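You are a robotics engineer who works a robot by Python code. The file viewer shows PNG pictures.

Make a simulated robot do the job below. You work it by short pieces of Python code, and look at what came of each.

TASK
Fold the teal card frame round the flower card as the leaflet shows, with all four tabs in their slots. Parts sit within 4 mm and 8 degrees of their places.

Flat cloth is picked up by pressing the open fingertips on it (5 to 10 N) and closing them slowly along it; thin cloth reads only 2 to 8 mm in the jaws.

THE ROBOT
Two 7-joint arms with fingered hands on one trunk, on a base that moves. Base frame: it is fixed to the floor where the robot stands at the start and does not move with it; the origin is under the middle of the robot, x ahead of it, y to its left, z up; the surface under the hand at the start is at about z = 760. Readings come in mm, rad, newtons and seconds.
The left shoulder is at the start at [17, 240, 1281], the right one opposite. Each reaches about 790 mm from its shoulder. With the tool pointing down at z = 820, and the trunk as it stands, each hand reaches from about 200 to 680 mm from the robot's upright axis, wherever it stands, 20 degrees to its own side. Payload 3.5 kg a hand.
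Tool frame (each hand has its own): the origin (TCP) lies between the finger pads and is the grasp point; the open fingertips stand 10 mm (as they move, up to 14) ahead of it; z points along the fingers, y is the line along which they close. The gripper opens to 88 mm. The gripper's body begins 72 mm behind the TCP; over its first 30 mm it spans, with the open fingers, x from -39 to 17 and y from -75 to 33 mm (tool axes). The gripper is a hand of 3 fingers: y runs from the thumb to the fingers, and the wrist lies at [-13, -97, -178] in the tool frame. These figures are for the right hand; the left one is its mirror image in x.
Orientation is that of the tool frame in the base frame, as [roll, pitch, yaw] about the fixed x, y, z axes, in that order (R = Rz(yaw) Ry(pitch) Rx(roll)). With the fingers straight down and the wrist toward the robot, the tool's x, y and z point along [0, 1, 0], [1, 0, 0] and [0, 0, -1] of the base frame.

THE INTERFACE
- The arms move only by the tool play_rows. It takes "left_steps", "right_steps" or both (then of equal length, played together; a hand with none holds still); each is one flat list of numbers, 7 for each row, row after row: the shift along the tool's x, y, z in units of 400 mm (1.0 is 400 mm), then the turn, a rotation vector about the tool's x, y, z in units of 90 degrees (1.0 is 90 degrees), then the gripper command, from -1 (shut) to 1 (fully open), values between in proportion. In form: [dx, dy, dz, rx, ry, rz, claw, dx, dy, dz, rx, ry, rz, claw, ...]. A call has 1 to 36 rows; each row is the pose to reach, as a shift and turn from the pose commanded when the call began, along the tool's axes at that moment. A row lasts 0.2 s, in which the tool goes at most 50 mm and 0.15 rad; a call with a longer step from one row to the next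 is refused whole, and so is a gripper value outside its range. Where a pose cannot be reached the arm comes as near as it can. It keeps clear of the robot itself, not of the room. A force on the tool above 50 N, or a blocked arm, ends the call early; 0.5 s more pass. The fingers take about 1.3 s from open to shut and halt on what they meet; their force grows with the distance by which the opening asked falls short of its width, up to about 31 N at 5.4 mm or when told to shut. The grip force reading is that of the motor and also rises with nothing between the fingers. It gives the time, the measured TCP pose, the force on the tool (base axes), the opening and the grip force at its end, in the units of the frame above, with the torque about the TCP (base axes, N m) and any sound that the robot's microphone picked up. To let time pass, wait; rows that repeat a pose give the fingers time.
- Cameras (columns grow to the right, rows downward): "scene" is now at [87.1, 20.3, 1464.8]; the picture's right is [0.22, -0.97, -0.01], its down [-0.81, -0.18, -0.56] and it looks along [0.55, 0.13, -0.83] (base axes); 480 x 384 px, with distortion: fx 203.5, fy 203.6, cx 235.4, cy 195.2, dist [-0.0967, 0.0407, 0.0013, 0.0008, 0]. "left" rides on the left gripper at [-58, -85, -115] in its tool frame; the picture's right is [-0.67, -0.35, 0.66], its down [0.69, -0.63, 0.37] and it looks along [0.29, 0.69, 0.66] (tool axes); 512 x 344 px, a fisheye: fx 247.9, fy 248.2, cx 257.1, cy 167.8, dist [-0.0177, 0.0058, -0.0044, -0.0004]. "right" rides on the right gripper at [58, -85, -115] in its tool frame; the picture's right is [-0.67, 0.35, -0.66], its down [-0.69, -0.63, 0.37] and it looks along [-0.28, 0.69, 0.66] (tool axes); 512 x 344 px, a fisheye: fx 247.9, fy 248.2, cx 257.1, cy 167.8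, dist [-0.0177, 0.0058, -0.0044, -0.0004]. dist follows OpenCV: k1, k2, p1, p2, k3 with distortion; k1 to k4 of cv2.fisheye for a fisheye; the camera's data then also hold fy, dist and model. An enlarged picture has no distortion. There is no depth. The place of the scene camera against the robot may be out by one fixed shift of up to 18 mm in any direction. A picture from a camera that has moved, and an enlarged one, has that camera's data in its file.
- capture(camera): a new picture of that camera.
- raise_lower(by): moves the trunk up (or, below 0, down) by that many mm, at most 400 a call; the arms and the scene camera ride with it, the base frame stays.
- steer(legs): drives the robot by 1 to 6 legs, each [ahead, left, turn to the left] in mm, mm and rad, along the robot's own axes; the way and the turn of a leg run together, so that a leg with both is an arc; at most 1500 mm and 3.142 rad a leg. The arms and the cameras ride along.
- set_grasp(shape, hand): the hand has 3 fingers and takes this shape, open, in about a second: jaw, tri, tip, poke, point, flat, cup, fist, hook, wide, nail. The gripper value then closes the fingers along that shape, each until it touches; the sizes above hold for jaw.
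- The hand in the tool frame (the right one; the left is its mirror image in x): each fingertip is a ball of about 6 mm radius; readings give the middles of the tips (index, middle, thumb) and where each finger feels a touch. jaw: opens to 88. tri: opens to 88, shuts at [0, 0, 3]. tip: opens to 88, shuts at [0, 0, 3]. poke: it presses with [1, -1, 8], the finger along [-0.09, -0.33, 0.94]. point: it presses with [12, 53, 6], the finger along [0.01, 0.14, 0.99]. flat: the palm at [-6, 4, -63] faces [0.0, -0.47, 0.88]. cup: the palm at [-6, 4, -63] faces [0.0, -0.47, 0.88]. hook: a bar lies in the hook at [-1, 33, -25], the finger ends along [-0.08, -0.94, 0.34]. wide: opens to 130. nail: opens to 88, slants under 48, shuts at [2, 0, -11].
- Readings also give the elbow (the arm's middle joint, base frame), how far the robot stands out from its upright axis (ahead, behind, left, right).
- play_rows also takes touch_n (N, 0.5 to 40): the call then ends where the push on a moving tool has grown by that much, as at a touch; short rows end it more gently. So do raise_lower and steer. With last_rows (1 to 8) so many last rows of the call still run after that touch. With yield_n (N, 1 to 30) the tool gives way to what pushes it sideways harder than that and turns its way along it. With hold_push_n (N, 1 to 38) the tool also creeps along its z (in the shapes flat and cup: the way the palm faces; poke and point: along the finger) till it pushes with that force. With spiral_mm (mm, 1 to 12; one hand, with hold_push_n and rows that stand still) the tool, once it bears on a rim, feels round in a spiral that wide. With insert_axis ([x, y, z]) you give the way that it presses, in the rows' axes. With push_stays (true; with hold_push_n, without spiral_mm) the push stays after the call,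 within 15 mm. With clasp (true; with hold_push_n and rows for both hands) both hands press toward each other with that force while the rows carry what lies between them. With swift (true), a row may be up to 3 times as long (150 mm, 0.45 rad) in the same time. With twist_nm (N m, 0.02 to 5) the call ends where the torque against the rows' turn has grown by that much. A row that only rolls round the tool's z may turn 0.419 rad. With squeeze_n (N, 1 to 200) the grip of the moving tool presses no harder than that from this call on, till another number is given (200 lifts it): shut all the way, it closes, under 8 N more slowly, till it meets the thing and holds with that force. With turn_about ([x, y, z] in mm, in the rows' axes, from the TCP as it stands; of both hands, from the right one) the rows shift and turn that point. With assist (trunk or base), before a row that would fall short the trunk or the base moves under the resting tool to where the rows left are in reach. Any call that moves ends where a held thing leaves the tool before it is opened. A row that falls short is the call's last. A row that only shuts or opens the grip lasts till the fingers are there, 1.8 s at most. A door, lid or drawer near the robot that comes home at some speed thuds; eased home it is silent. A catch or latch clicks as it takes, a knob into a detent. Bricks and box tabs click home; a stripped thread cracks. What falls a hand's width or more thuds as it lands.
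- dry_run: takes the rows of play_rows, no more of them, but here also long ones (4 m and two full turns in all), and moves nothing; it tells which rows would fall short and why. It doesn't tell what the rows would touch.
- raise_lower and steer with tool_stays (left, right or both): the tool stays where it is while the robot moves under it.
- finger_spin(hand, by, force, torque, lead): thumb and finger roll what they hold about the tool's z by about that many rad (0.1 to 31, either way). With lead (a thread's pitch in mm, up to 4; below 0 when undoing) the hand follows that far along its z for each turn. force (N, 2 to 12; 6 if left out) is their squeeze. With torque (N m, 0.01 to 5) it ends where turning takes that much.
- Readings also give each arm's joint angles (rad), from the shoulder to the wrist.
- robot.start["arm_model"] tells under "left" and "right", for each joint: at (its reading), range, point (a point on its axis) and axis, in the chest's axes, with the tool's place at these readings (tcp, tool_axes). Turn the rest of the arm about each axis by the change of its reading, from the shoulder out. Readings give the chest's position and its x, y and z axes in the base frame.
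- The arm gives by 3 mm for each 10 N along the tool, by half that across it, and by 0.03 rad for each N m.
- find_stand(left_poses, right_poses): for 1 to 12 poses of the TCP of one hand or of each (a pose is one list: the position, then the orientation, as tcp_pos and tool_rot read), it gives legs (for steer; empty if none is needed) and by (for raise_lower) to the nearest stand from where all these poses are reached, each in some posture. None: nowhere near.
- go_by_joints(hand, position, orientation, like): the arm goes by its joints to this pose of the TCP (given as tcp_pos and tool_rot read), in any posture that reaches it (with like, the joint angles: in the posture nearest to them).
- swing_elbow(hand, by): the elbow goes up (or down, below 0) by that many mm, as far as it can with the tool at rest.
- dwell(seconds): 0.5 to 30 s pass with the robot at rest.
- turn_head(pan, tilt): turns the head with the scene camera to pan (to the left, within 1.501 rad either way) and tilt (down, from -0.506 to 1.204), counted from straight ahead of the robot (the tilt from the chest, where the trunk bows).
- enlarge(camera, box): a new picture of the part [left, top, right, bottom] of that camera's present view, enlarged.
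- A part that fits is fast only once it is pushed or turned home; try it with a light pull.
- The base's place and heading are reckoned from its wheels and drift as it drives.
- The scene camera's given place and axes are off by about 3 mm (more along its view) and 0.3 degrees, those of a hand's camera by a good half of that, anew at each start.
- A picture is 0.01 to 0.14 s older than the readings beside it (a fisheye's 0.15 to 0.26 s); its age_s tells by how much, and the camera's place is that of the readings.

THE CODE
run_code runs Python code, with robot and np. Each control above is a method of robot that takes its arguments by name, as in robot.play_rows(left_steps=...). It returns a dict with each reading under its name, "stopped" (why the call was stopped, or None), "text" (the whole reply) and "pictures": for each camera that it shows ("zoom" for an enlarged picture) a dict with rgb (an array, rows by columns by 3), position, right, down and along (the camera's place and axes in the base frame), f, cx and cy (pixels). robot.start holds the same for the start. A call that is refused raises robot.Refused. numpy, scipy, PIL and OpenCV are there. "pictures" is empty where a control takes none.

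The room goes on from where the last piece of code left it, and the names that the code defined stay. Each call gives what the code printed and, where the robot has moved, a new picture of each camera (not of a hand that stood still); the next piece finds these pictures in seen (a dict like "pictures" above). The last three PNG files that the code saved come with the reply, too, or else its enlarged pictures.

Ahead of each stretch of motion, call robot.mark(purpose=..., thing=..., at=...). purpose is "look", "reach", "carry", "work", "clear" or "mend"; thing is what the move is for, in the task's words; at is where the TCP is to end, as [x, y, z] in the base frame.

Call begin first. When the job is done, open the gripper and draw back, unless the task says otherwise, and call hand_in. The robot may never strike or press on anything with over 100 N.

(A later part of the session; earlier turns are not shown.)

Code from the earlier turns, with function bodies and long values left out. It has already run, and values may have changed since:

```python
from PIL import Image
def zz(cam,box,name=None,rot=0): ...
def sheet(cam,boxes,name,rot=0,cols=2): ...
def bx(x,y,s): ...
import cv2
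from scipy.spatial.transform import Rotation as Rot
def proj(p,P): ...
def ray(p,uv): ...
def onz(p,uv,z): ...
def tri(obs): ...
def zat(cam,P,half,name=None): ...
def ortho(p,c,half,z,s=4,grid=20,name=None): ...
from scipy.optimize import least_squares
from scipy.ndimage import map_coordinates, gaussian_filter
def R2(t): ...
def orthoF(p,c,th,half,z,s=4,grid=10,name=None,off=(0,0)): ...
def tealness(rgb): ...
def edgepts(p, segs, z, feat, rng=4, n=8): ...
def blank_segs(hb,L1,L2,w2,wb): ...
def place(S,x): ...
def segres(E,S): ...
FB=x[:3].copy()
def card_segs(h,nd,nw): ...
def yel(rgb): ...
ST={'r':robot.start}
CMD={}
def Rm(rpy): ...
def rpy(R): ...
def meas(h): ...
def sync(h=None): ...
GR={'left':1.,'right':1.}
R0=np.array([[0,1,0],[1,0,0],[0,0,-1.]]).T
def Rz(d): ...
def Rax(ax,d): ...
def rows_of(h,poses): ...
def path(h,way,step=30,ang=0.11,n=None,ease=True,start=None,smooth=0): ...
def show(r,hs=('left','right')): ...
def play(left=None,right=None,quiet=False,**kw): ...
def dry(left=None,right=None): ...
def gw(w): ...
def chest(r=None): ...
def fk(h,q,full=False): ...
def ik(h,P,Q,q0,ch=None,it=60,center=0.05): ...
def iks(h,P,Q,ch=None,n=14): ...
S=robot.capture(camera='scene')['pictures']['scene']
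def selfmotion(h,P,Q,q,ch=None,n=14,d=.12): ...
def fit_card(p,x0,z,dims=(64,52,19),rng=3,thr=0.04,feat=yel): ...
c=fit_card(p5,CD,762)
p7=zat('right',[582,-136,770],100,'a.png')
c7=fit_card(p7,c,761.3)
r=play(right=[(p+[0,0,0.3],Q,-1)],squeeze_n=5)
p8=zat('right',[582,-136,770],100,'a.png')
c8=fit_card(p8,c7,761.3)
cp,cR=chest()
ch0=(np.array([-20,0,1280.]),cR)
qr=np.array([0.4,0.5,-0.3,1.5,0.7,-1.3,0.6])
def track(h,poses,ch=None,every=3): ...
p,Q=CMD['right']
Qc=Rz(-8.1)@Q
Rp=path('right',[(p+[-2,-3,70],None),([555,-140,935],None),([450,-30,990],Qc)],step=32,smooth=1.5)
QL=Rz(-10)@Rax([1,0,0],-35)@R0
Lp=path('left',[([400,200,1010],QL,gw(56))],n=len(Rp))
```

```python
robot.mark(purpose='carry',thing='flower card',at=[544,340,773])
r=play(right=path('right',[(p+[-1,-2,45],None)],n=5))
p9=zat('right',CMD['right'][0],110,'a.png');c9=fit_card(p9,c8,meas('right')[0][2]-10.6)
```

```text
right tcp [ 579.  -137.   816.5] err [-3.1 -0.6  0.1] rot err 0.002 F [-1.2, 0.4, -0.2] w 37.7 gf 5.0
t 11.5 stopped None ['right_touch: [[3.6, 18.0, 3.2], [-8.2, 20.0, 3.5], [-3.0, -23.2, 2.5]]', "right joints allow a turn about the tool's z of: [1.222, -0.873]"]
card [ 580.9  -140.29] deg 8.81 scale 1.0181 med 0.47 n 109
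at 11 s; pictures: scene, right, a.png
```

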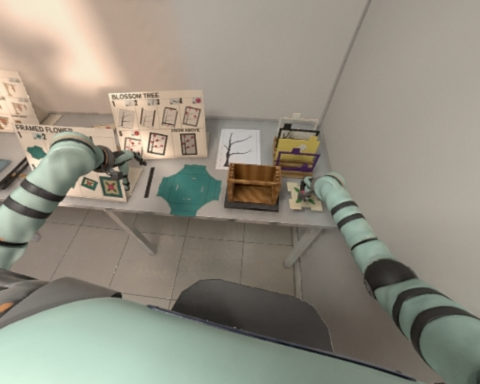

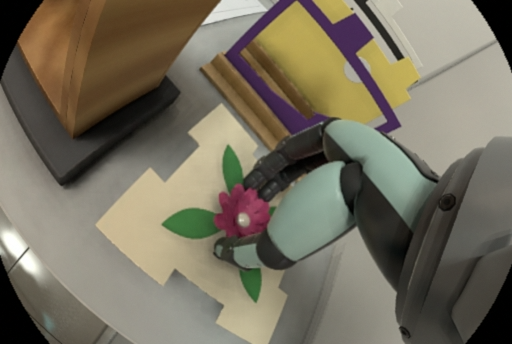

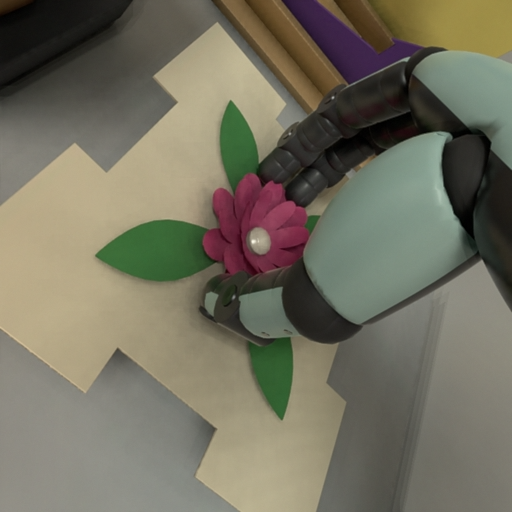

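```python
CMD['right']=(CMD['right'][0]+[-2.1,-0.3,0],CMD['right'][1])
def play(left=None,right=None,quiet=False,**kw):
    a={};L={'left':left,'right':right};n=max(len(v) for v in L.values() if v)
    for h,v in L.items():
        if v: L[h]=v=list(v)+[v[-1]]*(n-len(v)); a[h+'_steps']=rows_of(h,v)
    r=robot.play_rows(**a,**kw);ST['r']=r
    for h,v in L.items():
        if v:
            GR[h]=v[-1][2]
            if r['stopped']:
                pm,Qm=meas(h);P=[CMD[h][0]]+[np.array(w[0],float) for w in v];Qs=[CMD[h][1]]+[w[1] for w in v];best=None
                for i in range(len(v)):
                    d=P[i+1]-P[i];t=np.clip((pm-P[i])@d/max(d@d,1e-9),0,1);q=P[i]+t*d
                    Qq=Qs[i]@Rot.from_rotvec(Rot.from_matrix(Qs[i].T@Qs[i+1]).as_rotvec()*t).as_matrix()
                    e=np.linalg.norm(q-pm)+50*Rot.from_matrix(Qq.T@Qm).magnitude()
                    if best is None or e<best[0]: best=(e,q,Qq,v[i][2])
                CMD[h]=(best[1],best[2]);GR[h]=best[3]
            elif 'hold_push_n' in kw or 'yield_n' in kw: sync(h)
            else: CMD[h]=(np.array(v[-1][0],float),v[-1][1])
    if not quiet: show(r,[h for h in L if L[h]])
    return r
Rp=path('right',[([570,-142,900],None),([535,-135,960],None),([450,-30,990],Qc)],step=32,smooth=1.5)
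Lp=path('left',[([400,200,1010],QL,gw(56))],n=len(Rp))
r=play(left=Lp,right=Rp)
print(r['right_elbow'],r['stands out'])
if not r['stopped'] and r['right_gripper_width']>30:
    b0=r['robot x, y, heading']
    r=robot.steer(legs=[[134.,268.,0.1424]]);ST['r']=r
    print(r['text'])
```

```text
left tcp [ 399.6  198.3 1011. ] err [-0.4 -1.7  1. ] rot err 0.004 F [0.2, 0.6, -0.2] w 56.8 gf 0.1
right tcp [449.  -27.5 991.2] err [-1.   2.5  1.2] rot err 0.003 F [0.2, -0.5, 0.6] w 37.0 gf 4.9
t 14.8 stopped None ['right_touch: [[3.9, 18.1, 2.7], [-8.2, 19.8, 3.5], [-0.7, -23.1, 2.7]]', "left joints allow a turn about the tool's z of: [1.92, -1.396]", "right joints allow a turn about the tool's z of: [0.698, -5.411]"]
[206.4, -261.0, 1040.6] [503.0, 230.0, 507.0, 329.0]
clock: 17.4
left_tcp_pos: [488.8, 539.7, 1009.9]
left_tool_rot: [3.14, 0.608, 1.531]
left_contact_force: [0.1, 0.3, 0.4]
left_ft_torque: [0.01, 0.0, -0.02]
left_gripper_width: 56.8
left_grasp_force: 0.1
left_shape: jaw
left_fingertips: [[-5.4, 34.7, 3.0], [8.4, 33.0, 3.3], [0.2, -34.7, 2.6]]
left_joint angles: [0.108, 0.696, -0.091, 2.117, 1.463, -1.396, 0.913]
left_elbow: [132.8, 721.9, 1051.8]
right_tcp_pos: [568.9, 321.7, 991.2]
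right_tool_rot: [3.142, 0.0, 1.776]
right_contact_force: [-0.3, -0.1, -0.3]
right_ft_torque: [0.01, 0.01, 0.01]
right_gripper_width: 37.0
right_grasp_force: 4.8
right_shape: jaw
right_fingertips: [[5.0, 22.4, 2.7], [-8.7, 23.7, 4.4], [0.5, -27.5, 2.8]]
right_touch: [[4.0, 18.0, 3.1], [-7.9, 20.0, 4.0], [-0.6, -22.5, 3.2]]
right_joint angles: [0.599, 0.199, -0.667, 1.887, 0.789, -2.098, 1.517]
right_elbow: [363.0, 55.5, 1044.4]
trunk travel left (down, up): [-356.0, 98.0]
robot x, y, heading: [121.0, 285.1, 0.137]
stands out: [504.0, 263.0, 508.0, 327.0]
chest position: [101.3, 287.4, 1281.4]
chest axes: [[0.9902, 0.1364, -0.0297], [-0.1365, 0.9906, -0.0022], [0.0291, 0.0062, 0.9996]]
head pan, tilt: [0.223, 0.948]
at 17 s; pictures: scene, right, left
```

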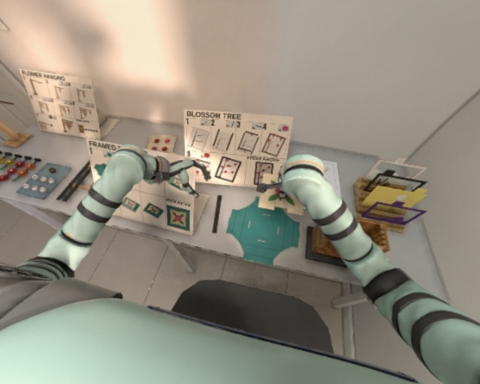

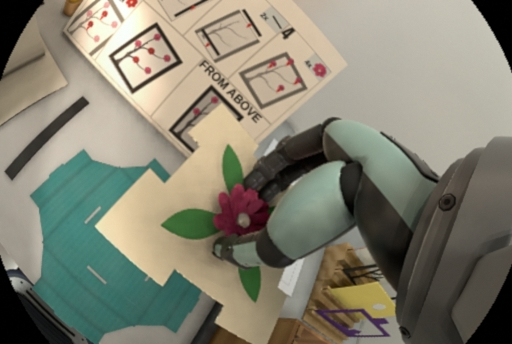

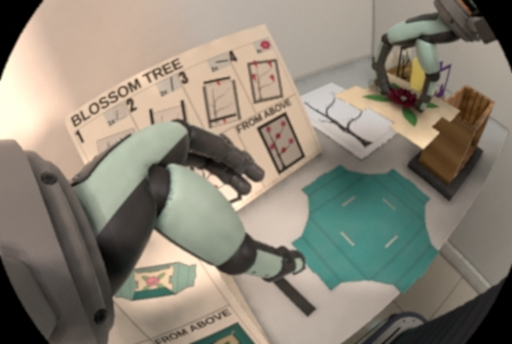

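```python
def rebase(r0,r1):
    # carry commanded poses along with a base/trunk move by their offset from the measured pose
    for h in ['left','right']:
        p0,Q0=np.array(r0[h+'_tcp_pos']),Rm(r0[h+'_tool_rot']);p1,Q1=np.array(r1[h+'_tcp_pos']),Rm(r1[h+'_tool_rot'])
        CMD[h]=(p1,Q1)
r0=ST['r']
r=robot.raise_lower(by=-100,tool_stays='left');ST['r']=r;rebase(r0,r)
print(r['text'])
BS=blank_segs(80,114.2,135.8,53.3,77.5)
def fit_blank(p,x0,z,keep=None,rng=5,thr=0.06,segs=None):
    x=np.array(x0[:3],float);S0=segs or BS
    if keep is not None: S0=[s for k,s in enumerate(S0) if k//6 in keep]
    for it in range(3):
        E=edgepts(p,place(S0,x),z,tealness(p['rgb']),rng=rng if it==0 else 2.5);E=E[E[:,3]>thr]
        f=lambda y: segres(E,place([(a*y[3],b*y[3]) for a,b in S0],y))
        so=least_squares(f,np.r_[x[:3],1],loss='cauchy',f_scale=.3);x=so.x[:3]
    print('blank',x[:2],'deg %.2f scale %.4f med %.2f n %d'%(np.degrees(x[2]),so.x[3],np.median(np.abs(so.fun)),len(E)))
    return x
pl2=zat('left',[544,340,761],80);pr2=zat('right',[520,370,761],120);ps2=zat('scene',[544,340,761],52)
Image.fromarray(np.hstack([orthoF(q,FB,FB[2],150,761.3,2,grid=20) for q in (pl2,pr2,ps2)])).save('a.png')
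fit_blank(pl2,FB,761.3,rng=9);fit_blank(ps2,FB,761.3,rng=9);
```

```text
clock: 19.6
left_tcp_pos: [489.1, 537.7, 1011.6]
left_tool_rot: [3.138, 0.605, 1.531]
left_contact_force: [0.0, 0.5, 0.4]
left_ft_torque: [0.01, -0.01, 0.0]
left_gripper_width: 56.8
left_grasp_force: 0.0
left_shape: jaw
left_fingertips: [[-5.4, 34.7, 3.0], [8.4, 33.0, 3.3], [0.2, -34.7, 2.6]]
left_joint angles: [0.283, 0.935, 0.031, 2.323, 1.691, -1.52, 1.255]
left_elbow: [177.7, 777.3, 1009.4]
right_tcp_pos: [567.8, 320.0, 892.0]
right_tool_rot: [3.14, -0.001, 1.776]
right_contact_force: [-0.2, 0.4, -0.1]
right_ft_torque: [0.02, 0.02, 0.0]
right_gripper_width: 36.6
right_grasp_force: 5.0
right_shape: jaw
right_fingertips: [[3.4, 21.2, 3.7], [-8.7, 23.7, 4.4], [-0.4, -27.5, 1.9]]
right_touch: [[4.5, 18.5, 3.5], [-7.6, 20.6, 3.6], [-1.6, -23.2, 1.9]]
right_joint angles: [0.646, 0.227, -0.681, 1.983, 0.834, -2.196, 1.607]
right_elbow: [381.5, 49.0, 932.0]
trunk travel left (down, up): [-256.0, 198.0]
robot x, y, heading: [121.0, 284.9, 0.137]
stands out: [504.0, 263.0, 557.0, 336.0]
chest position: [123.7, 287.7, 1180.1]
chest axes: [[0.9849, 0.1356, -0.1072], [-0.1365, 0.9906, -0.0011], [0.1061, 0.0157, 0.9942]]
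head pan, tilt: [0.223, 0.948]
blank [549.67 344.16] deg 7.71 scale 1.0038 med 0.11 n 172
blank [547.83 338.97] deg 7.84 scale 0.9836 med 0.16 n 140
at 20 s; pictures: scene, right, a.png
```

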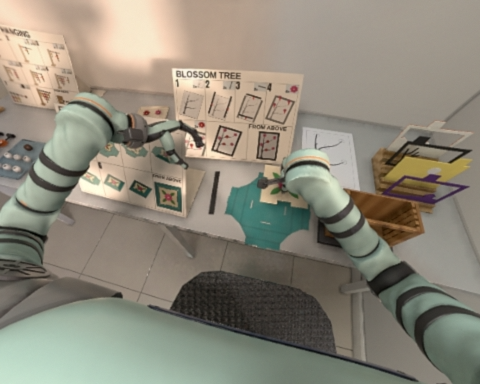

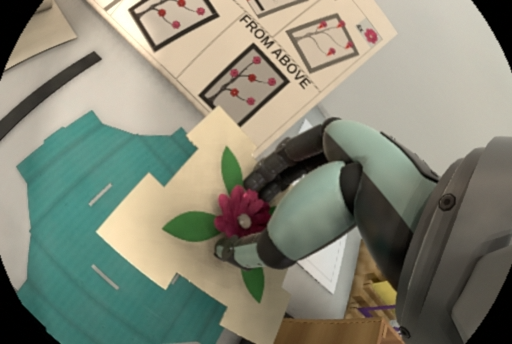

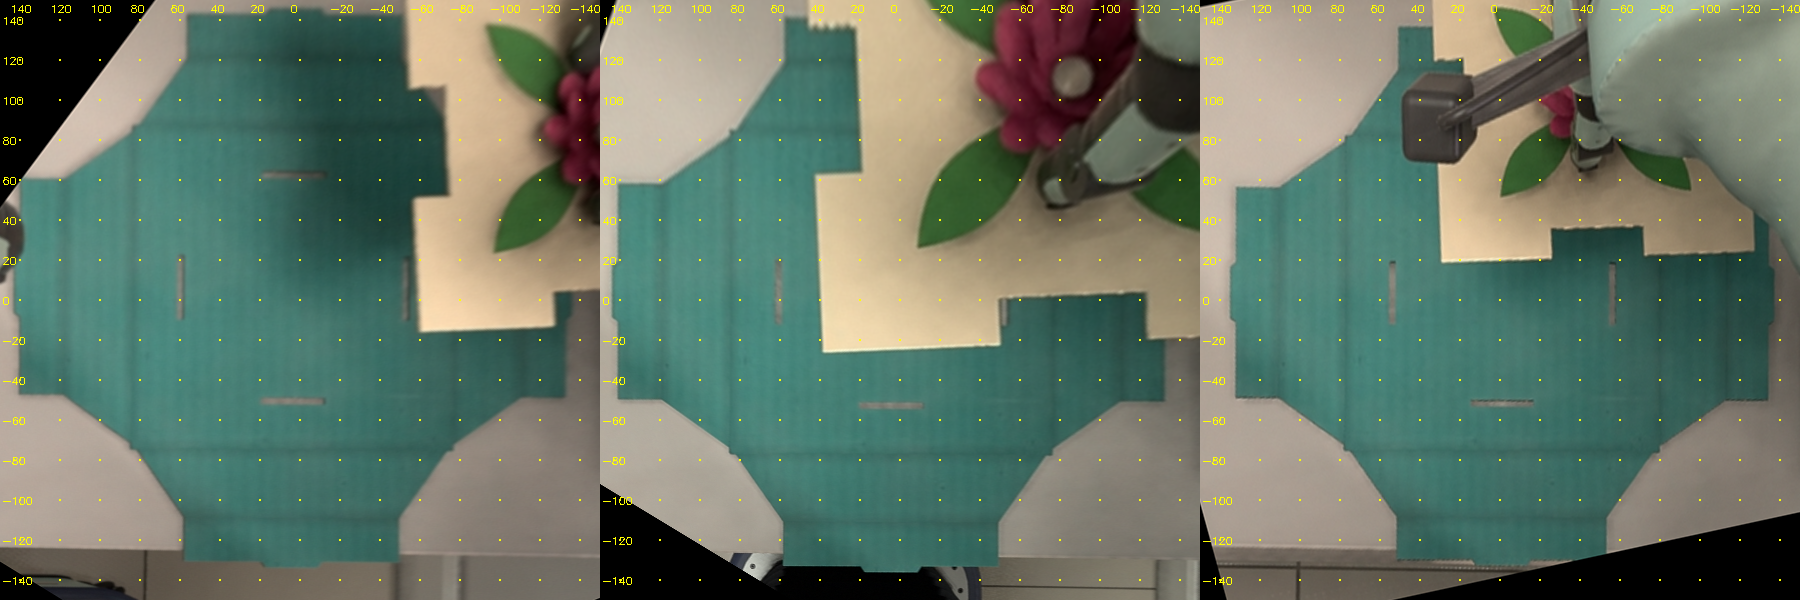

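```python
zz('scene',[70,120,200,224],'b.png')
sheet('scene',[[75,165,115,197],[100,170,140,202],[120,140,160,172],[95,135,135,167]],'c.png')
def edges3(p,segs,feat,rng=10,n=8):
    out=[];H,W=feat.shape
    for k,(a,b) in enumerate(segs):
        for t in np.linspace(.12,.88,n):
            q=a+(b-a)*t;uv=proj(p,[q,q+(b-a)*.01]);d=uv[1]-uv[0];d/=np.linalg.norm(d);nn=np.array([d[1],-d[0]])
            s=np.arange(-rng,rng+.01,.25);pts=uv[0]+s[:,None]*nn
            if pts.min()<1 or pts[:,0].max()>W-2 or pts[:,1].max()>H-2: continue
            v=map_coordinates(feat,[pts[:,1],pts[:,0]],order=1);g=np.abs(np.gradient(gaussian_filter(v,3)));i=np.argmax(g)
            if i<3 or i>len(s)-4: continue
            out.append((k,*(uv[0]+s[i]*nn),g[i]*4))
    return np.array(out).reshape(-1,4)
def res3(p,E,segs):
    if len(E)==0: return np.zeros(0)
    D=ray(p,E[:,1:3]);k=E[:,0].astype(int)
    A=np.array([s[0] for s in segs])[k]-p['position'];B=np.array([s[1] for s in segs])[k]-p['position']
    N=np.cross(A,B);N/=np.linalg.norm(N,axis=1,keepdims=True)
    return (N*D).sum(1)*np.linalg.norm((A+B)/2,axis=1)
CS=card_segs(64.9,52.8,19.0)
def card3(x):
    R=Rot.from_rotvec(x[3:6]).as_matrix()
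    return [(R@np.r_[a,0]+x[:3],R@np.r_[b,0]+x[:3]) for a,b in CS]
def draw(p,segs,col=(255,0,0),im=None):
    im=p['rgb'].copy() if im is None else im
    for a,b in segs:
        uv=proj(p,[a,b]);cv2.line(im,tuple((uv[0]*16).astype(int)),tuple((uv[1]*16).astype(int)),col,1,cv2.LINE_AA,4)
    return im
def fit_card3(ps_,x):
    for rng in [14,8,4]:
        Es=[edges3(p,card3(x),yel(p['rgb']),rng) for p in ps_];Es=[E[E[:,3]>.015] for E in Es]
        so=least_squares(lambda y: np.concatenate([res3(p,E,card3(y)) for p,E in zip(ps_,Es)]),x,loss='cauchy',f_scale=.2);x=so.x
    print('card3',x[:3],np.degrees(x[3:]),'med %.2f'%np.median(np.abs(so.fun)),[len(E) for E in Es]);return x
pm,Qm=meas('right')
pc=zat('right',pm+[-10,0,-10],135)
x0=np.r_[pm+[1.5,-3,-10],0,0,np.radians(9)]
xc=fit_card3([pc],x0)
print('offset in tool',Qm.T@(xc[:3]-pm))
Image.fromarray(draw(pc,card3(xc))).save('a.png')
```

```text
card3 [568.76 315.44 881.22] [ 0.13 -0.44 10.39] med 0.18 [128]
offset in tool [-4.67 -0.   10.77]
at 20 s; pictures: b.png, c.png, a.png
```

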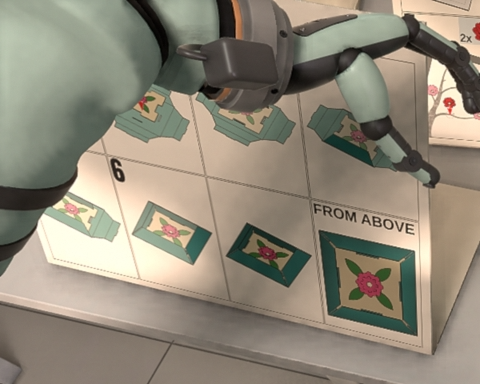

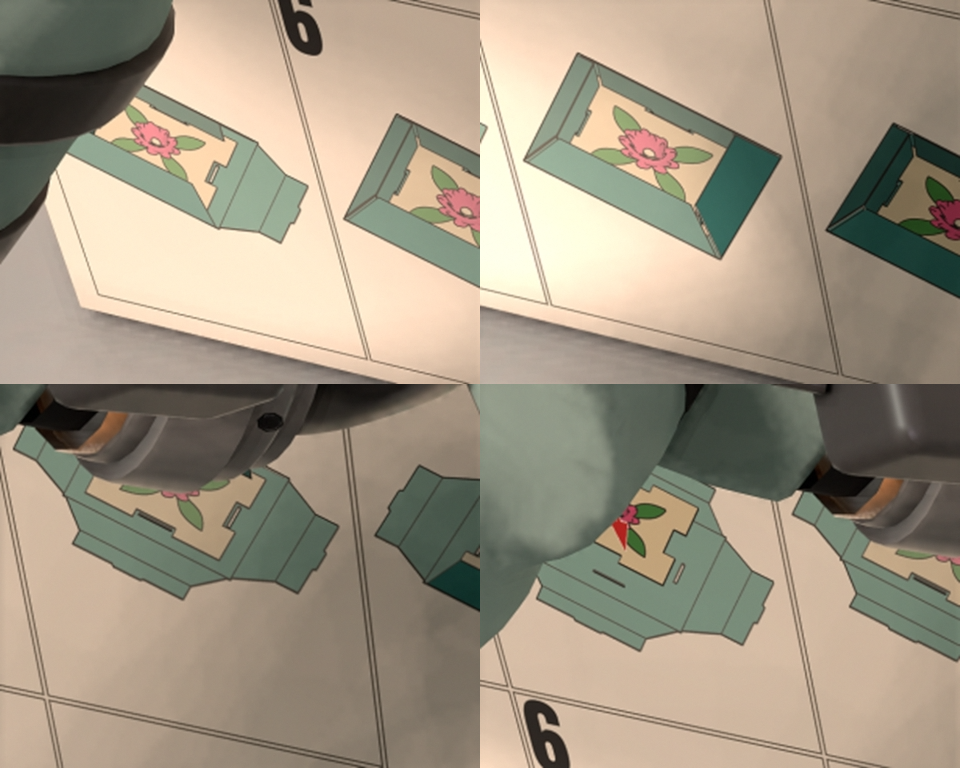

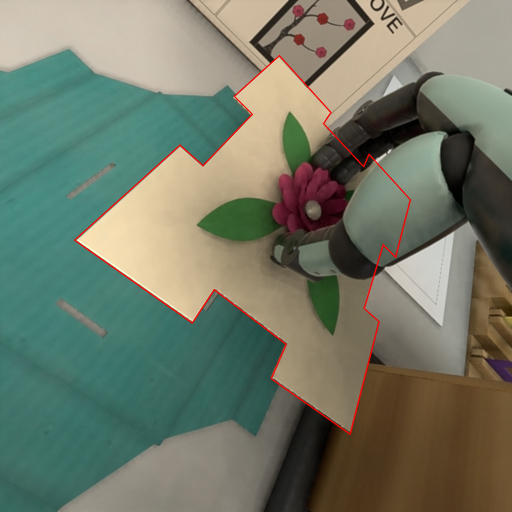

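```python
def blank3(x,z=761.3,keep=(0,1,2,3)):
    return [(np.r_[a,z],np.r_[b,z]) for k,(a,b) in enumerate(place(BS,x)) if k//6 in keep]
def fit_blank3(ps_,x,keep=(0,1,2,3),freez=True,z=761.3,rngs=(14,7,4)):
    x=np.r_[x[:3],z]
    for rng in rngs:
        Es=[edges3(p,blank3(x,x[3],keep),tealness(p['rgb']),rng) for p in ps_];Es=[E[E[:,3]>.02] for E in Es]
        so=least_squares(lambda y: np.concatenate([res3(p,E,blank3(y,y[3],keep)) for p,E in zip(ps_,Es)]+[[(y[3]-z)*(0.01 if freez else 10)]]),x,loss='cauchy',f_scale=.2);x=so.x
    print('blank3',x[:2],'deg %.2f z %.2f'%(np.degrees(x[2]),x[3]),'med %.2f'%np.median(np.abs(so.fun)),[len(E) for E in Es]);return x
pr3=zz('right',[0,90,240,344])
FB=fit_blank3([pr3],[548,345,np.radians(7.7)],keep=(0,1,2))
def card_target(xc,FBx,dz):
    pm,Qm=meas('right');pcm,Qcm=CMD['right']
    dth=FBx[2]-xc[5];Rd=Rz(np.degrees(dth))
    tgt=np.r_[FBx[:2],FBx[3]+1.3+dz]
    return tgt-Rd@(xc[:3]-pm)+(pcm-pm),Rd@Qcm
pt,Qt=card_target(xc,FB,12)
r=play(right=path('right',[(pt+[0,0,25],Qt),(pt,None)],step=22,smooth=1))
pm,Qm=meas('right')
pc=zz('right',[20,40,320,344])
xc=fit_card3([pc],np.r_[FB[:2],pm[2]-10.7,0,0,FB[2]])
FB2=fit_blank3([pc],FB,keep=(0,1,2),freez=False)
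FB3=fit_blank3([pc],FB,keep=(0,1,2))
Image.fromarray(draw(pc,blank3(FB3,FB3[3]),(255,255,0),draw(pc,card3(xc)))).save('a.png')
```

```text
blank3 [547.04 344.56] deg 7.87 z 762.57 med 0.10 [144]
right tcp [547.4 348.4 784.1] err [ 1.12 -0.75 -2.54] rot err 0.006 F [0.3, -0.6, -0.6] w 36.6 gf 5.3
t 21.3 stopped None ['right_touch: [[3.5, 17.6, 3.6], [-7.6, 19.9, 3.9], [-0.8, -23.9, 1.7]]', "right joints allow a turn about the tool's z of: [0.698, -5.236]"]
card3 [545.07 343.82 776.36] [0.68 1.19 8.01] med 0.35 [134]
blank3 [545.92 343.8 ] deg 7.85 z 761.29 med 0.09 [133]
blank3 [545.92 343.81] deg 7.86 z 761.25 med 0.10 [133]
at 21 s; pictures: scene, right, a.png
```

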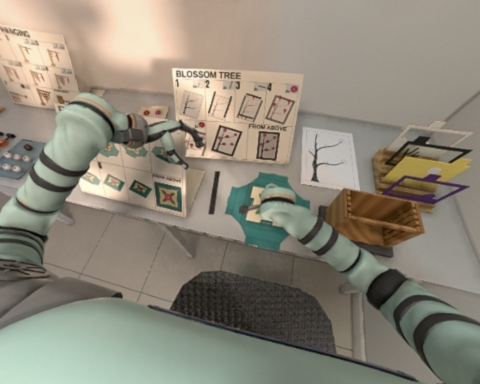

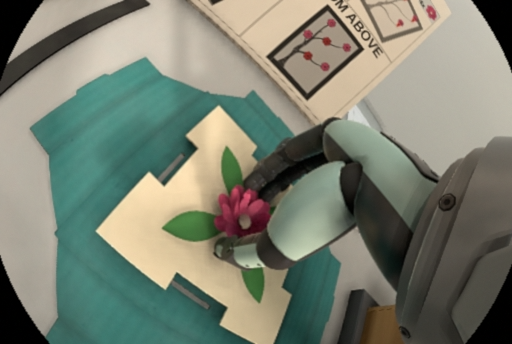

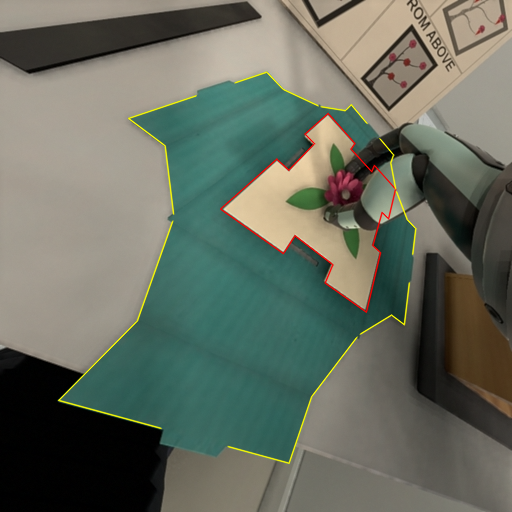

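```python
CAMOFF={'right':np.array([58,-85,-115.]),'left':np.array([-58,-85,-115.])}
pc2=zat('right',pm+[-10,0,-10],135)
print(pc2['position'],pm+Qm@CAMOFF['right'],pc['position'])
xc=fit_card3([pc2],np.r_[FB3[:2],pm[2]-10.7,0,0,FB3[2]])
FB=FB3
Image.fromarray(draw(pc2,card3(xc))).save('a.png')
print(Qm.T@(xc[:3]-pm))
```

```text
[452.9 391.6 899.7] [454.32 392.   899.2 ] [452.9 391.6 899.7]
card3 [546.13 343.36 774.21] [-1.31 -0.6   7.73] med 0.18 [134]
[-4.75 -2.05  9.9 ]
at 21 s; pictures: a.png
```

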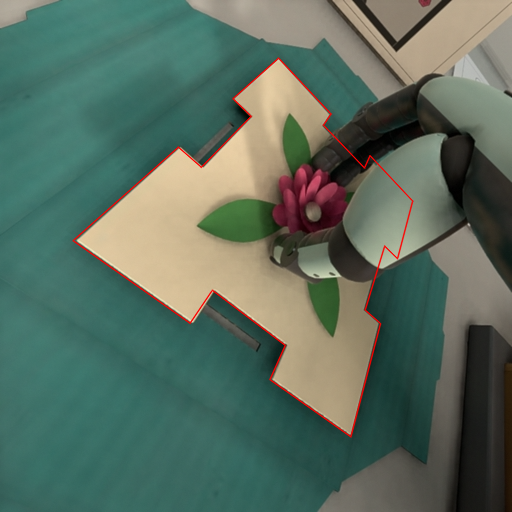

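```python
p,Q=CMD['right']
r=play(right=path('right',[([p[0]-.2,p[1]+.4,771.5],None)],n=8,ease=False),touch_n=2)
pm,Qm=meas('right')
pc2=zat('right',pm+[-10,0,-10],135)
pc=zz('right',[20,40,320,344])
FB=fit_blank3([pc],FB,keep=(0,1,2),freez=False)
c=fit_card(pc2,FB,762.6,dims=(64.9,52.8,19))
orthoF(pc2,FB,FB[2],85,762,5,name='a.png');
```

```text
right tcp [546.7 349.9 772.6] err [0.61 0.38 0.  ] rot err 0.005 F [-0.2, 0.0, 0.9] w 36.9 gf 4.7
t 23.5 stopped stopped in row 8 (right hand): the force on the tool changed by as much as was asked; the commanded pose now lies on the row's line, as far along as the tool got ['right_touch: [[2.9, 17.7, 3.9], [-8.0, 20.0, 3.7], [0.0, -23.0, 1.9]]', "right joints allow a turn about the tool's z of: [0.698, -5.236]", "stopped in row 8 (right hand): the force on the tool changed by as much as was asked; the commanded pose now lies on the row's line, as far along as the tool got"]
blank3 [546.88 343.92] deg 7.85 z 761.91 med 0.03 [133]
card [547.05 344.71] deg 7.81 scale 1.0031 med 0.20 n 132
at 24 s; pictures: scene, right, a.png
```

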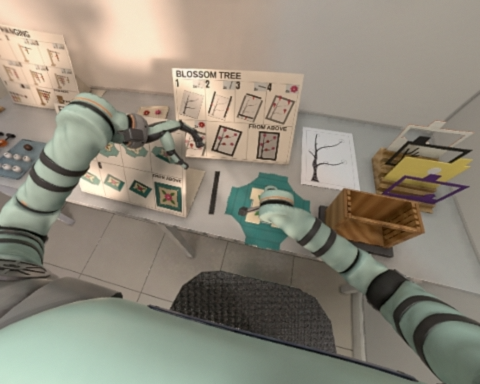

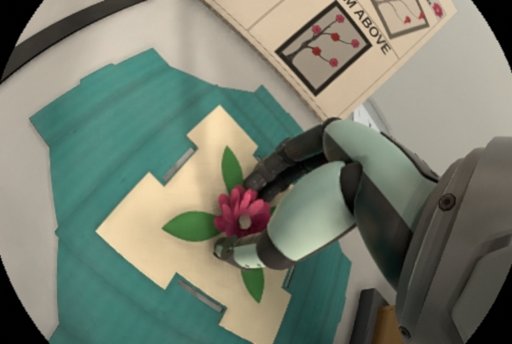

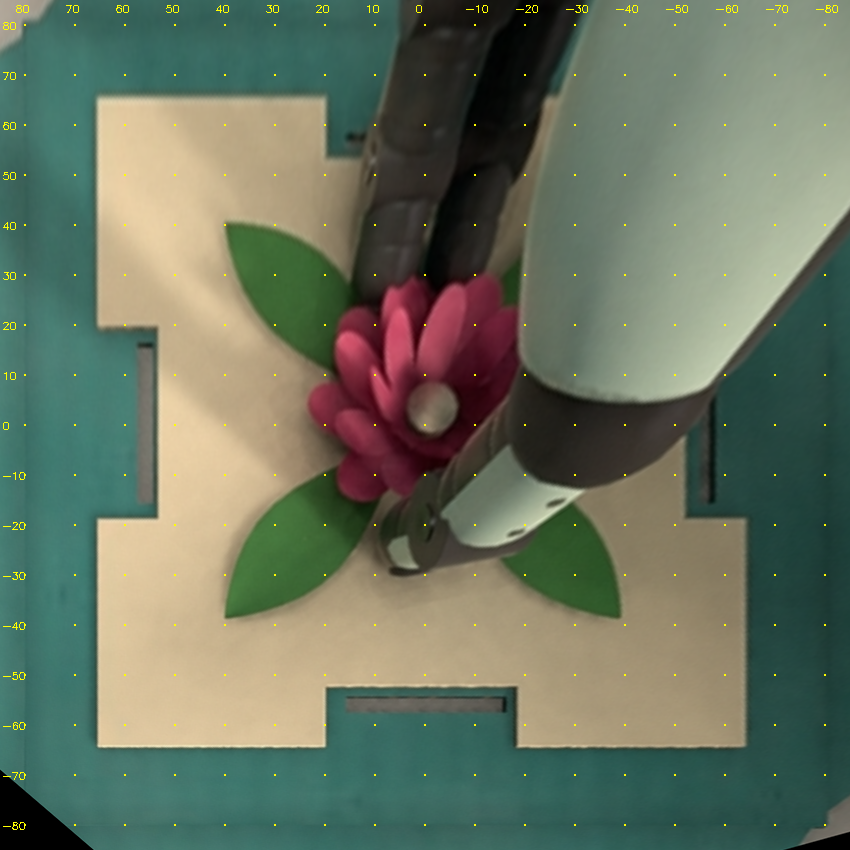

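```python
ZT=760.3
def Fp(x,y,z): return np.r_[R2(FB[2])@[x,y]+FB[:2],ZT+z]
def toF(P): P=np.array(P,float); return np.r_[R2(-FB[2])@(P[:2]-FB[:2]),P[2]-ZT]
def FQ(yaw=0,tx=0,ty=0): return Rz(np.degrees(FB[2]))@Rax([1,0,0],tx)@Rax([0,1,0],ty)@Rz(yaw)@R0
p,Q=CMD['right']
robot.mark(purpose='clear',thing='flower card',at=[float(v) for v in p+[0,0,35]])
r=play(right=[(p+[0,0,.5],Q,gw(58))],quiet=True)
r=play(right=path('right',[(p+[0,0,32],None)],n=3),quiet=True)
robot.mark(purpose='reach',thing='far wing of the teal card frame',at=[float(v) for v in Fp(118,-25,8)])
r=play(right=path('right',[(Fp(105,-22,50),FQ(0))],step=30))
r=robot.set_grasp(shape='nail',hand='right');ST['r']=r;GR['right']=1
print(r['right_fingertips'],r['right_gripper_width'])
pc=zz('right',[0,60,330,344],'a.png')
```

```text
right tcp [655.7 335.8 811. ] err [ 1.8  -0.67  0.7 ] rot err 0.007 F [0.6, 0.4, -0.1] w 58.3 gf 0.1
t 27.5 stopped None ["right joints allow a turn about the tool's z of: [1.047, -2.094]"]
[[0.9, 48.8, 2.3], [-6.8, -2.7, -35.0], [-0.2, -49.9, 1.3]] 76.2
at 28 s; pictures: scene, right, a.png
```

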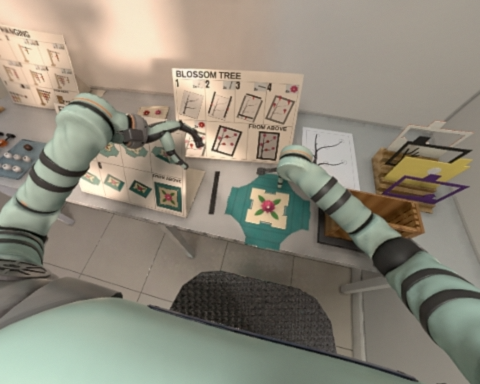

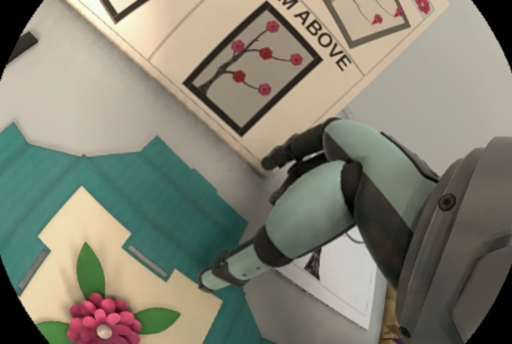

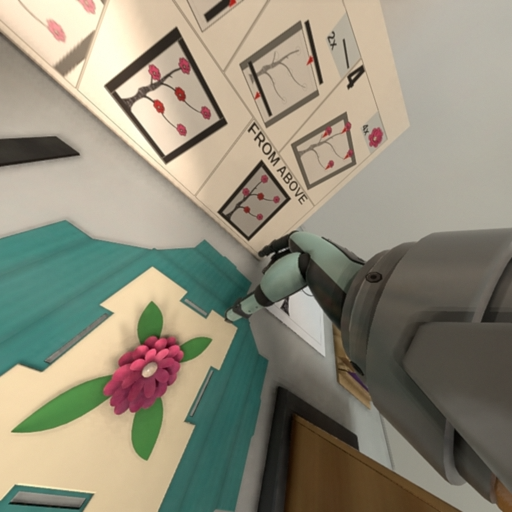

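```python
def tips(h):
    p,Q=meas(h);return np.array([toF(p+Q@np.array(t)) for t in ST['r'][h+'_fingertips']])
def touches(h):
    p,Q=meas(h);return np.array([toF(p+Q@np.array(t)) for t in ST['r'].get(h+'_touch',[]) if t is not None and len(t)==3])
QH=FQ(-4,tx=-35)@Rax([1,0,0],4.5)
tl=np.array(ST['r']['left_fingertips'])
print([(QH@t)[2] for t in tl])
QH2=FQ(-4,tx=-35);QH2=Rax(Rz(np.degrees(FB[2]))@[0,1,0],-4.4)@QH2
print([(QH2@t)[2] for t in tl])
QH=QH2
Lp=path('left',[(Fp(-25,120,130),QH),(Fp(-18,50,50),QH),(Fp(-18,50,24),QH)],step=32,smooth=1.2)
Rp=path('right',[(Fp(116,-22,32),FQ(0),gw(42))],n=len(Lp))
track('left',Lp)
d=dry(left=Lp,right=Rp)
```

```text
[np.float64(-0.21560653116625172), np.float64(-8.31615935056952), np.float64(-1.399751465425013)]
[np.float64(4.641493018540876), np.float64(-3.60039961502905), np.float64(-6.276490303224094)]
left 0 [491.09 528.32 997.07] err 0.0 m 0.19 elbow [177.45 765.63 992.5 ] [ 0.27  0.88 -0.01  2.32  1.6  -1.5   1.24]
left 3 [499.75 487.52 933.89] err 0.0 m 0.19 elbow [159.43 709.35 934.98] [ 0.17  0.64 -0.16  2.32  1.21 -1.42  1.18]
left 6 [511.82 434.07 860.7 ] err 0.0 m 0.33 elbow [139.22 640.25 895.45] [ 0.09  0.4  -0.34  2.18  0.82 -1.23  1.02]
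left 9 [521.96 392.08 801.29] err 0.0 m 0.53 elbow [138.36 602.11 883.3 ] [ 0.08  0.28 -0.44  1.99  0.63 -1.03  0.92]
left 10 [522.22 390.99 784.3 ] err 0.0 m 0.58 elbow [136.33 601.08 883.01] [ 0.07  0.28 -0.46  1.93  0.61 -0.96  0.88]
every row is in reach
left fingertips at the last pose, as now bent (base frame): [[556.0, 387.0, 788.0], [555.0, 399.0, 780.0], [488.0, 386.0, 777.0]]
right fingertips at the last pose, as now bent (base frame): [[714.0, 345.0, 790.0], [664.0, 330.0, 831.0], [616.0, 331.0, 791.0]]
at 30 s; pictures: scene, right
```

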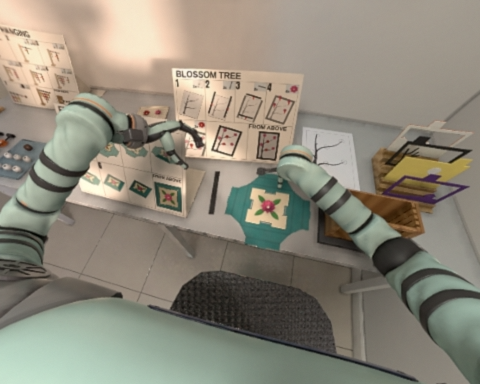

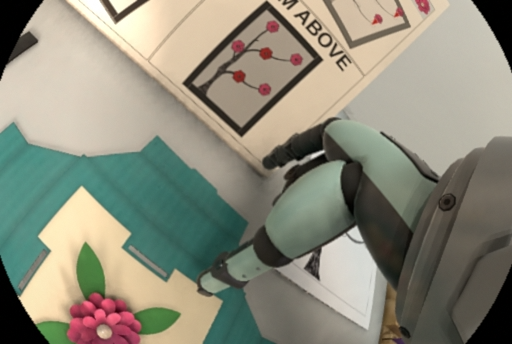

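```python
QH=Rax(Rz(np.degrees(FB[2]))@[0,1,0],-2.2)@FQ(-4,tx=-35)
Lp=path('left',[(Fp(-25,120,130),QH),(Fp(-18,50,50),QH),(Fp(-18,50,22),QH)],step=32,smooth=1.2)
Rp=path('right',[(Fp(116,-22,30),FQ(0),gw(42))],n=len(Lp))
robot.mark(purpose='reach',thing='flower card and far wing of the teal card frame',at=[float(v) for v in Fp(-18,50,13)])
r=play(left=Lp,right=Rp)
print(tips('left'),r['right_fingertips'],tips('right'))
pa=zat('left',Fp(116,-22,40),55,'a.png')
pb=zat('right',Fp(116,-22,30),70,'b.png')
```

```text
left tcp [522.2 389.3 783.1] err [-0.02 -1.69  0.8 ] rot err 0.003 F [0.3, -0.2, 0.4] w 56.8 gf 0.1
right tcp [666.1 337.3 789. ] err [ 1.3  -0.67 -1.3 ] rot err 0.007 F [-0.5, 0.0, 0.1] w 42.2 gf 0.1
t 33.6 stopped None ["left joints allow a turn about the tool's z of: [0.698, -0.698]", "right joints allow a turn about the tool's z of: [1.222, -1.92]"]
[[ 15.9   40.29  26.2 ]
 [ 16.72  52.21  17.98]
 [-52.68  48.9   17.78]] [[-0.1, 26.9, -10.5], [-7.9, -2.9, -39.8], [-0.2, -26.1, -11.6]] [[144.05 -22.79  39.32]
 [114.15 -30.6   68.52]
 [ 91.05 -23.11  40.18]]
at 34 s; pictures: scene, right, left, a.png, b.png
```

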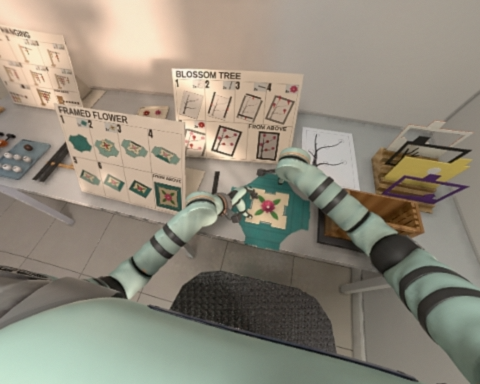

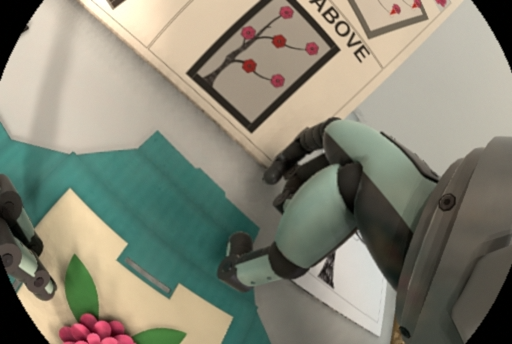

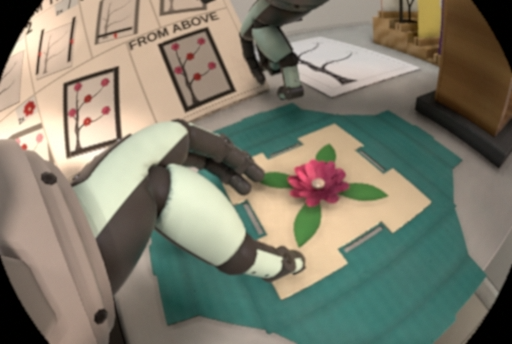

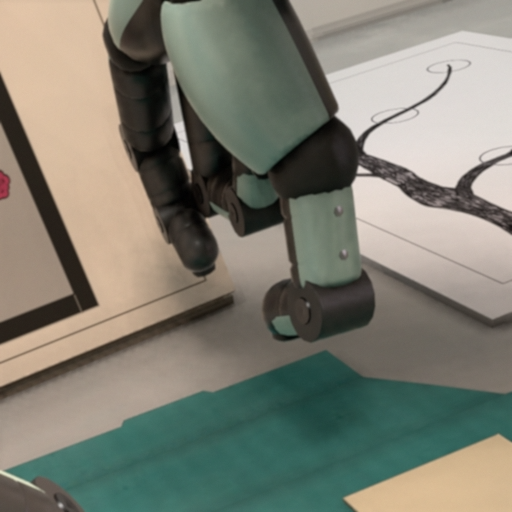

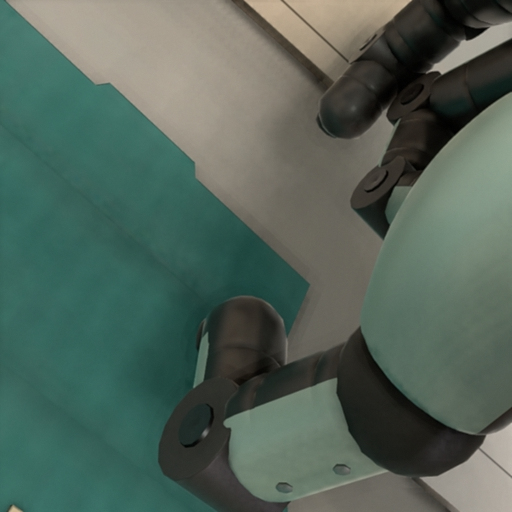

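```python
pm,Qm=meas('right');ti=pm+Qm@np.array(r['right_fingertips'][0]);tt=pm+Qm@np.array(r['right_fingertips'][2])
def mk(p,P,rad=6):
    im=p['rgb'].copy()
    for q in np.atleast_2d(P):
        uv=proj(p,q)[0];d=(q-p['position'])@p['along'];cv2.circle(im,tuple(uv.astype(int)),int(p['f']*rad/d),(255,255,0),1);cv2.circle(im,tuple(uv.astype(int)),2,(255,255,0),-1)
    return im
def gam(im,g=.55): return (255*(im/255.)**g).astype(np.uint8)
A=[zat('left',ti,14),zat('left',tt,14),zat('right',ti,22),zat('right',tt,28)]
ims=[gam(mk(p,q)) for p,q in zip(A,[ti,tt,ti,tt])]
Image.fromarray(np.vstack([np.hstack(ims[:2]),np.hstack(ims[2:])])).save('a.png')
zz('scene',[52,100,192,216],'b.png')
```

```text
at 34 s; pictures: a.png, b.png
```

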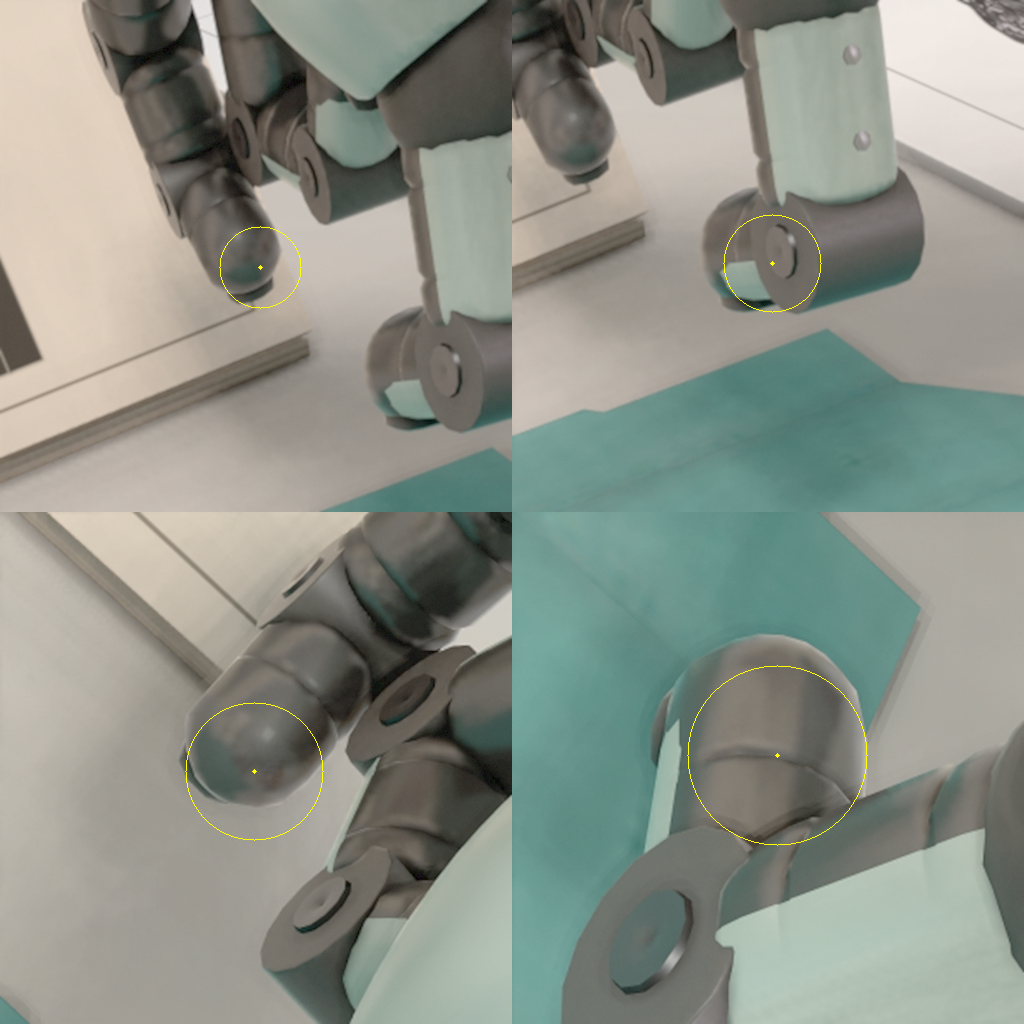

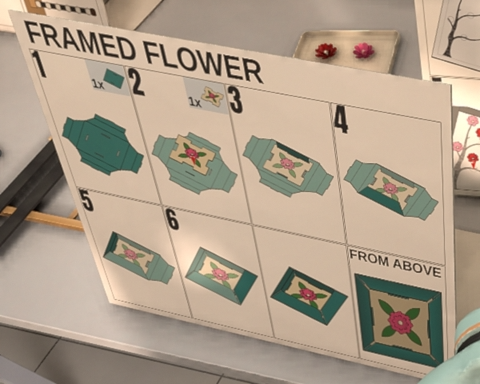

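```python
robot.mark(purpose='work',thing='flower card (hold it down on the frame)',at=[float(v) for v in Fp(-18,50,13)])
p,Q=CMD['left']
r=play(left=path('left',[(Fp(-18,50,10),None)],n=6,ease=False),touch_n=2)
print(tips('left'),touches('left'))
p,Q=CMD['left']
r=play(left=[(p,Q,GR['left'])]*6,hold_push_n=8,push_stays=True,insert_axis=[float(v) for v in Q.T@[0,0,-1]])
print(tips('left'),touches('left'));print(r['text'])
```

```text
left tcp [521.7 390.  775.4] err [-0.52 -0.99  0.  ] rot err 0.003 F [-0.1, 0.2, 1.0] w 56.8 gf 0.1
t 35.2 stopped stopped in row 5 (left hand): the force on the tool changed by as much as was asked; the commanded pose now lies on the row's line, as far along as the tool got ['left_touch: [-, -, [4.2, -38.2, 9.2]]', "left joints allow a turn about the tool's z of: [0.698, -0.698]", "stopped in row 5 (left hand): the force on the tool changed by as much as was asked; the commanded pose now lies on the row's line, as far along as the tool got"]
[[ 15.5   41.05  18.45]
 [ 16.31  52.97  10.22]
 [-53.27  48.03  11.28]] [[-55.99  49.33   2.19]]
left tcp [522.1 392.  773.6] err [0. 0. 0.] rot err 0.000 F [0.7, 1.0, 8.2] w 56.8 gf 0.1
t 36.5 stopped None ['left_touch: [-, [12.7, 35.6, 8.6], [3.1, -37.3, 8.8]]', "left joints allow a turn about the tool's z of: [0.698, -0.698]"]
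[[ 16.18  42.94  16.55]
 [ 16.96  54.83   8.28]
 [-52.37  49.82   8.88]] [[ 18.84  54.39   1.67]
 [-54.59  50.54   1.55]]
clock: 36.5
left_tcp_pos: [522.1, 392.0, 773.6]
left_tool_rot: [3.05, 0.611, 1.599]
left_contact_force: [0.7, 1.0, 8.2]
left_mean force: [-0.21, 0.58, 6.32]
left_still pressing with: 8
left_ft_torque: [-0.04, 0.23, -0.06]
left_gripper_width: 56.8
left_grasp_force: 0.1
left_shape: jaw
left_fingertips: [[-5.4, 34.7, 3.0], [9.1, 34.2, 2.9], [-1.5, -34.5, 3.3]]
left_touch: [-, [12.7, 35.6, 8.6], [3.1, -37.3, 8.8]]
left_joint angles: [0.098, 0.311, -0.485, 1.906, 0.618, -0.962, 0.944]
left_elbow: [142.8, 612.3, 884.5]
right_tcp_pos: [665.7, 337.4, 789.1]
right_tool_rot: [3.137, 0.004, 1.712]
right_contact_force: [0.6, -0.5, 0.8]
right_mean force: [-0.19, 0.1, -0.09]
right_ft_torque: [-0.02, 0.0, -0.02]
right_gripper_width: 42.2
right_grasp_force: 0.1
right_shape: nail
right_fingertips: [[-0.1, 26.9, -10.5], [-7.9, -2.9, -39.8], [-0.2, -26.1, -11.6]]
right_joint angles: [0.82, 0.25, -0.827, 1.381, 0.597, -1.529, 1.45]
right_elbow: [421.7, 63.1, 965.8]
left joints allow a turn about the tool's z of: [0.698, -0.698]
trunk travel left (down, up): [-256.0, 198.0]
robot x, y, heading: [120.9, 284.9, 0.137]
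stands out: [606.0, 263.0, 387.0, 333.0]
chest position: [122.2, 287.0, 1180.1]
chest axes: [[0.985, 0.1356, -0.1065], [-0.1365, 0.9906, -0.0005], [0.1054, 0.0151, 0.9943]]
head pan, tilt: [0.223, 0.948]
at 37 s; pictures: scene, left
```

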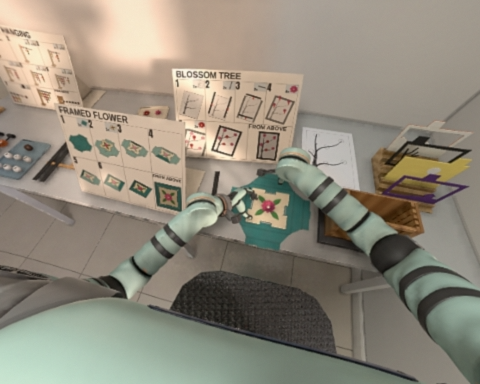

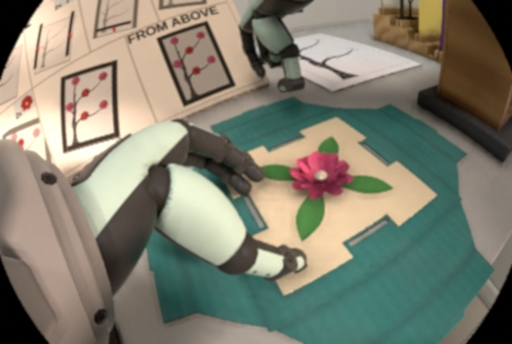

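```python
pa=zz('left',[140,80,500,344])
FBl=fit_blank3([pa],FB,keep=(0,2,3),freez=True)
pa2=zz('left',[225,95,450,320])
cl=fit_card(pa2,FBl,FBl[3]+1.3,dims=(64.9,52.8,19))
pb=zz('right',[0,100,290,344])
FBr=fit_blank3([pb],FB,keep=(0,1),freez=False,z=761.6)
orthoF(pa2,FBl,FBl[2],85,FBl[3]+.6,5,name='a.png');
QS=FQ(0,ty=4)
ti=np.array([0,26.9,-10.5])
def by_tip(Pf,Q,t): return Fp(*Pf)-Q@t
robot.mark(purpose='reach',thing='far wing of the teal card frame',at=[float(v) for v in by_tip((144,-22,7),QS,ti)])
r=play(right=path('right',[(by_tip((144,-22,13),QS,ti),QS)],step=12))
r=play(right=path('right',[(by_tip((144,-22,3),QS,ti),QS)],n=8,ease=False),touch_n=1.5)
print(tips('right'),touches('right'))
pm,Qm=meas('right')
A=[zat('left',Fp(135,-22,5),20),zat('right',Fp(138,-22,3),34)]
Image.fromarray(np.hstack([gam(a['rgb']) for a in A])).save('b.png')
```

```text
blank3 [546.63 343.16] deg 7.95 z 763.45 med 0.11 [138]
card [547.31 343.82] deg 7.81 scale 1.0067 med 0.27 n 150
blank3 [546.77 345.03] deg 7.76 z 761.60 med 0.02 [62]
right tcp [669.4 337.4 774.8] err [ 4.34 -0.61  0.07] rot err 0.007 F [-0.3, 0.1, 0.8] w 42.2 gf 0.1
t 38.5 stopped stopped in row 3 (right hand): the arm was blocked (forearm on something outside); the commanded pose is now the measured one ['left_touch: [-, [13.2, 32.6, 8.9], [4.1, -38.5, 8.7]]', "right joints allow a turn about the tool's z of: [1.222, -1.745]", 'the right forearm leant on something, up to 54 N', 'hardest press of base, trunk or arm so far: 53 N', 'stops so far: 1', 'stopped in row 3 (right hand): the arm was blocked (forearm on something outside); the commanded pose is now the measured one']
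right tcp [672.6 338.6 766.5] err [7.47 0.58 0.06] rot err 0.008 F [-0.1, -0.2, -0.9] w 42.2 gf 0.0
t 41.3 stopped stopped in row 8 (right hand): the arm was blocked (forearm on something outside); the commanded pose is now the measured one ['left_touch: [-, [12.1, 33.4, 8.8], [3.4, -42.0, 9.7]]', "right joints allow a turn about the tool's z of: [1.047, -1.571]", 'the right forearm leant on something, up to 56 N', 'hardest press of base, trunk or arm so far: 55 N', 'stops so far: 2', 'stopped in row 8 (right hand): the arm was blocked (forearm on something outside); the commanded pose is now the measured one']
[[151.29 -22.46  15.08]
 [123.32 -30.5   46.07]
 [ 98.45 -22.8   19.33]] []
at 41 s; hardest press of base, trunk or arm so far: 55 N; pictures: scene, right, a.png, b.png
```

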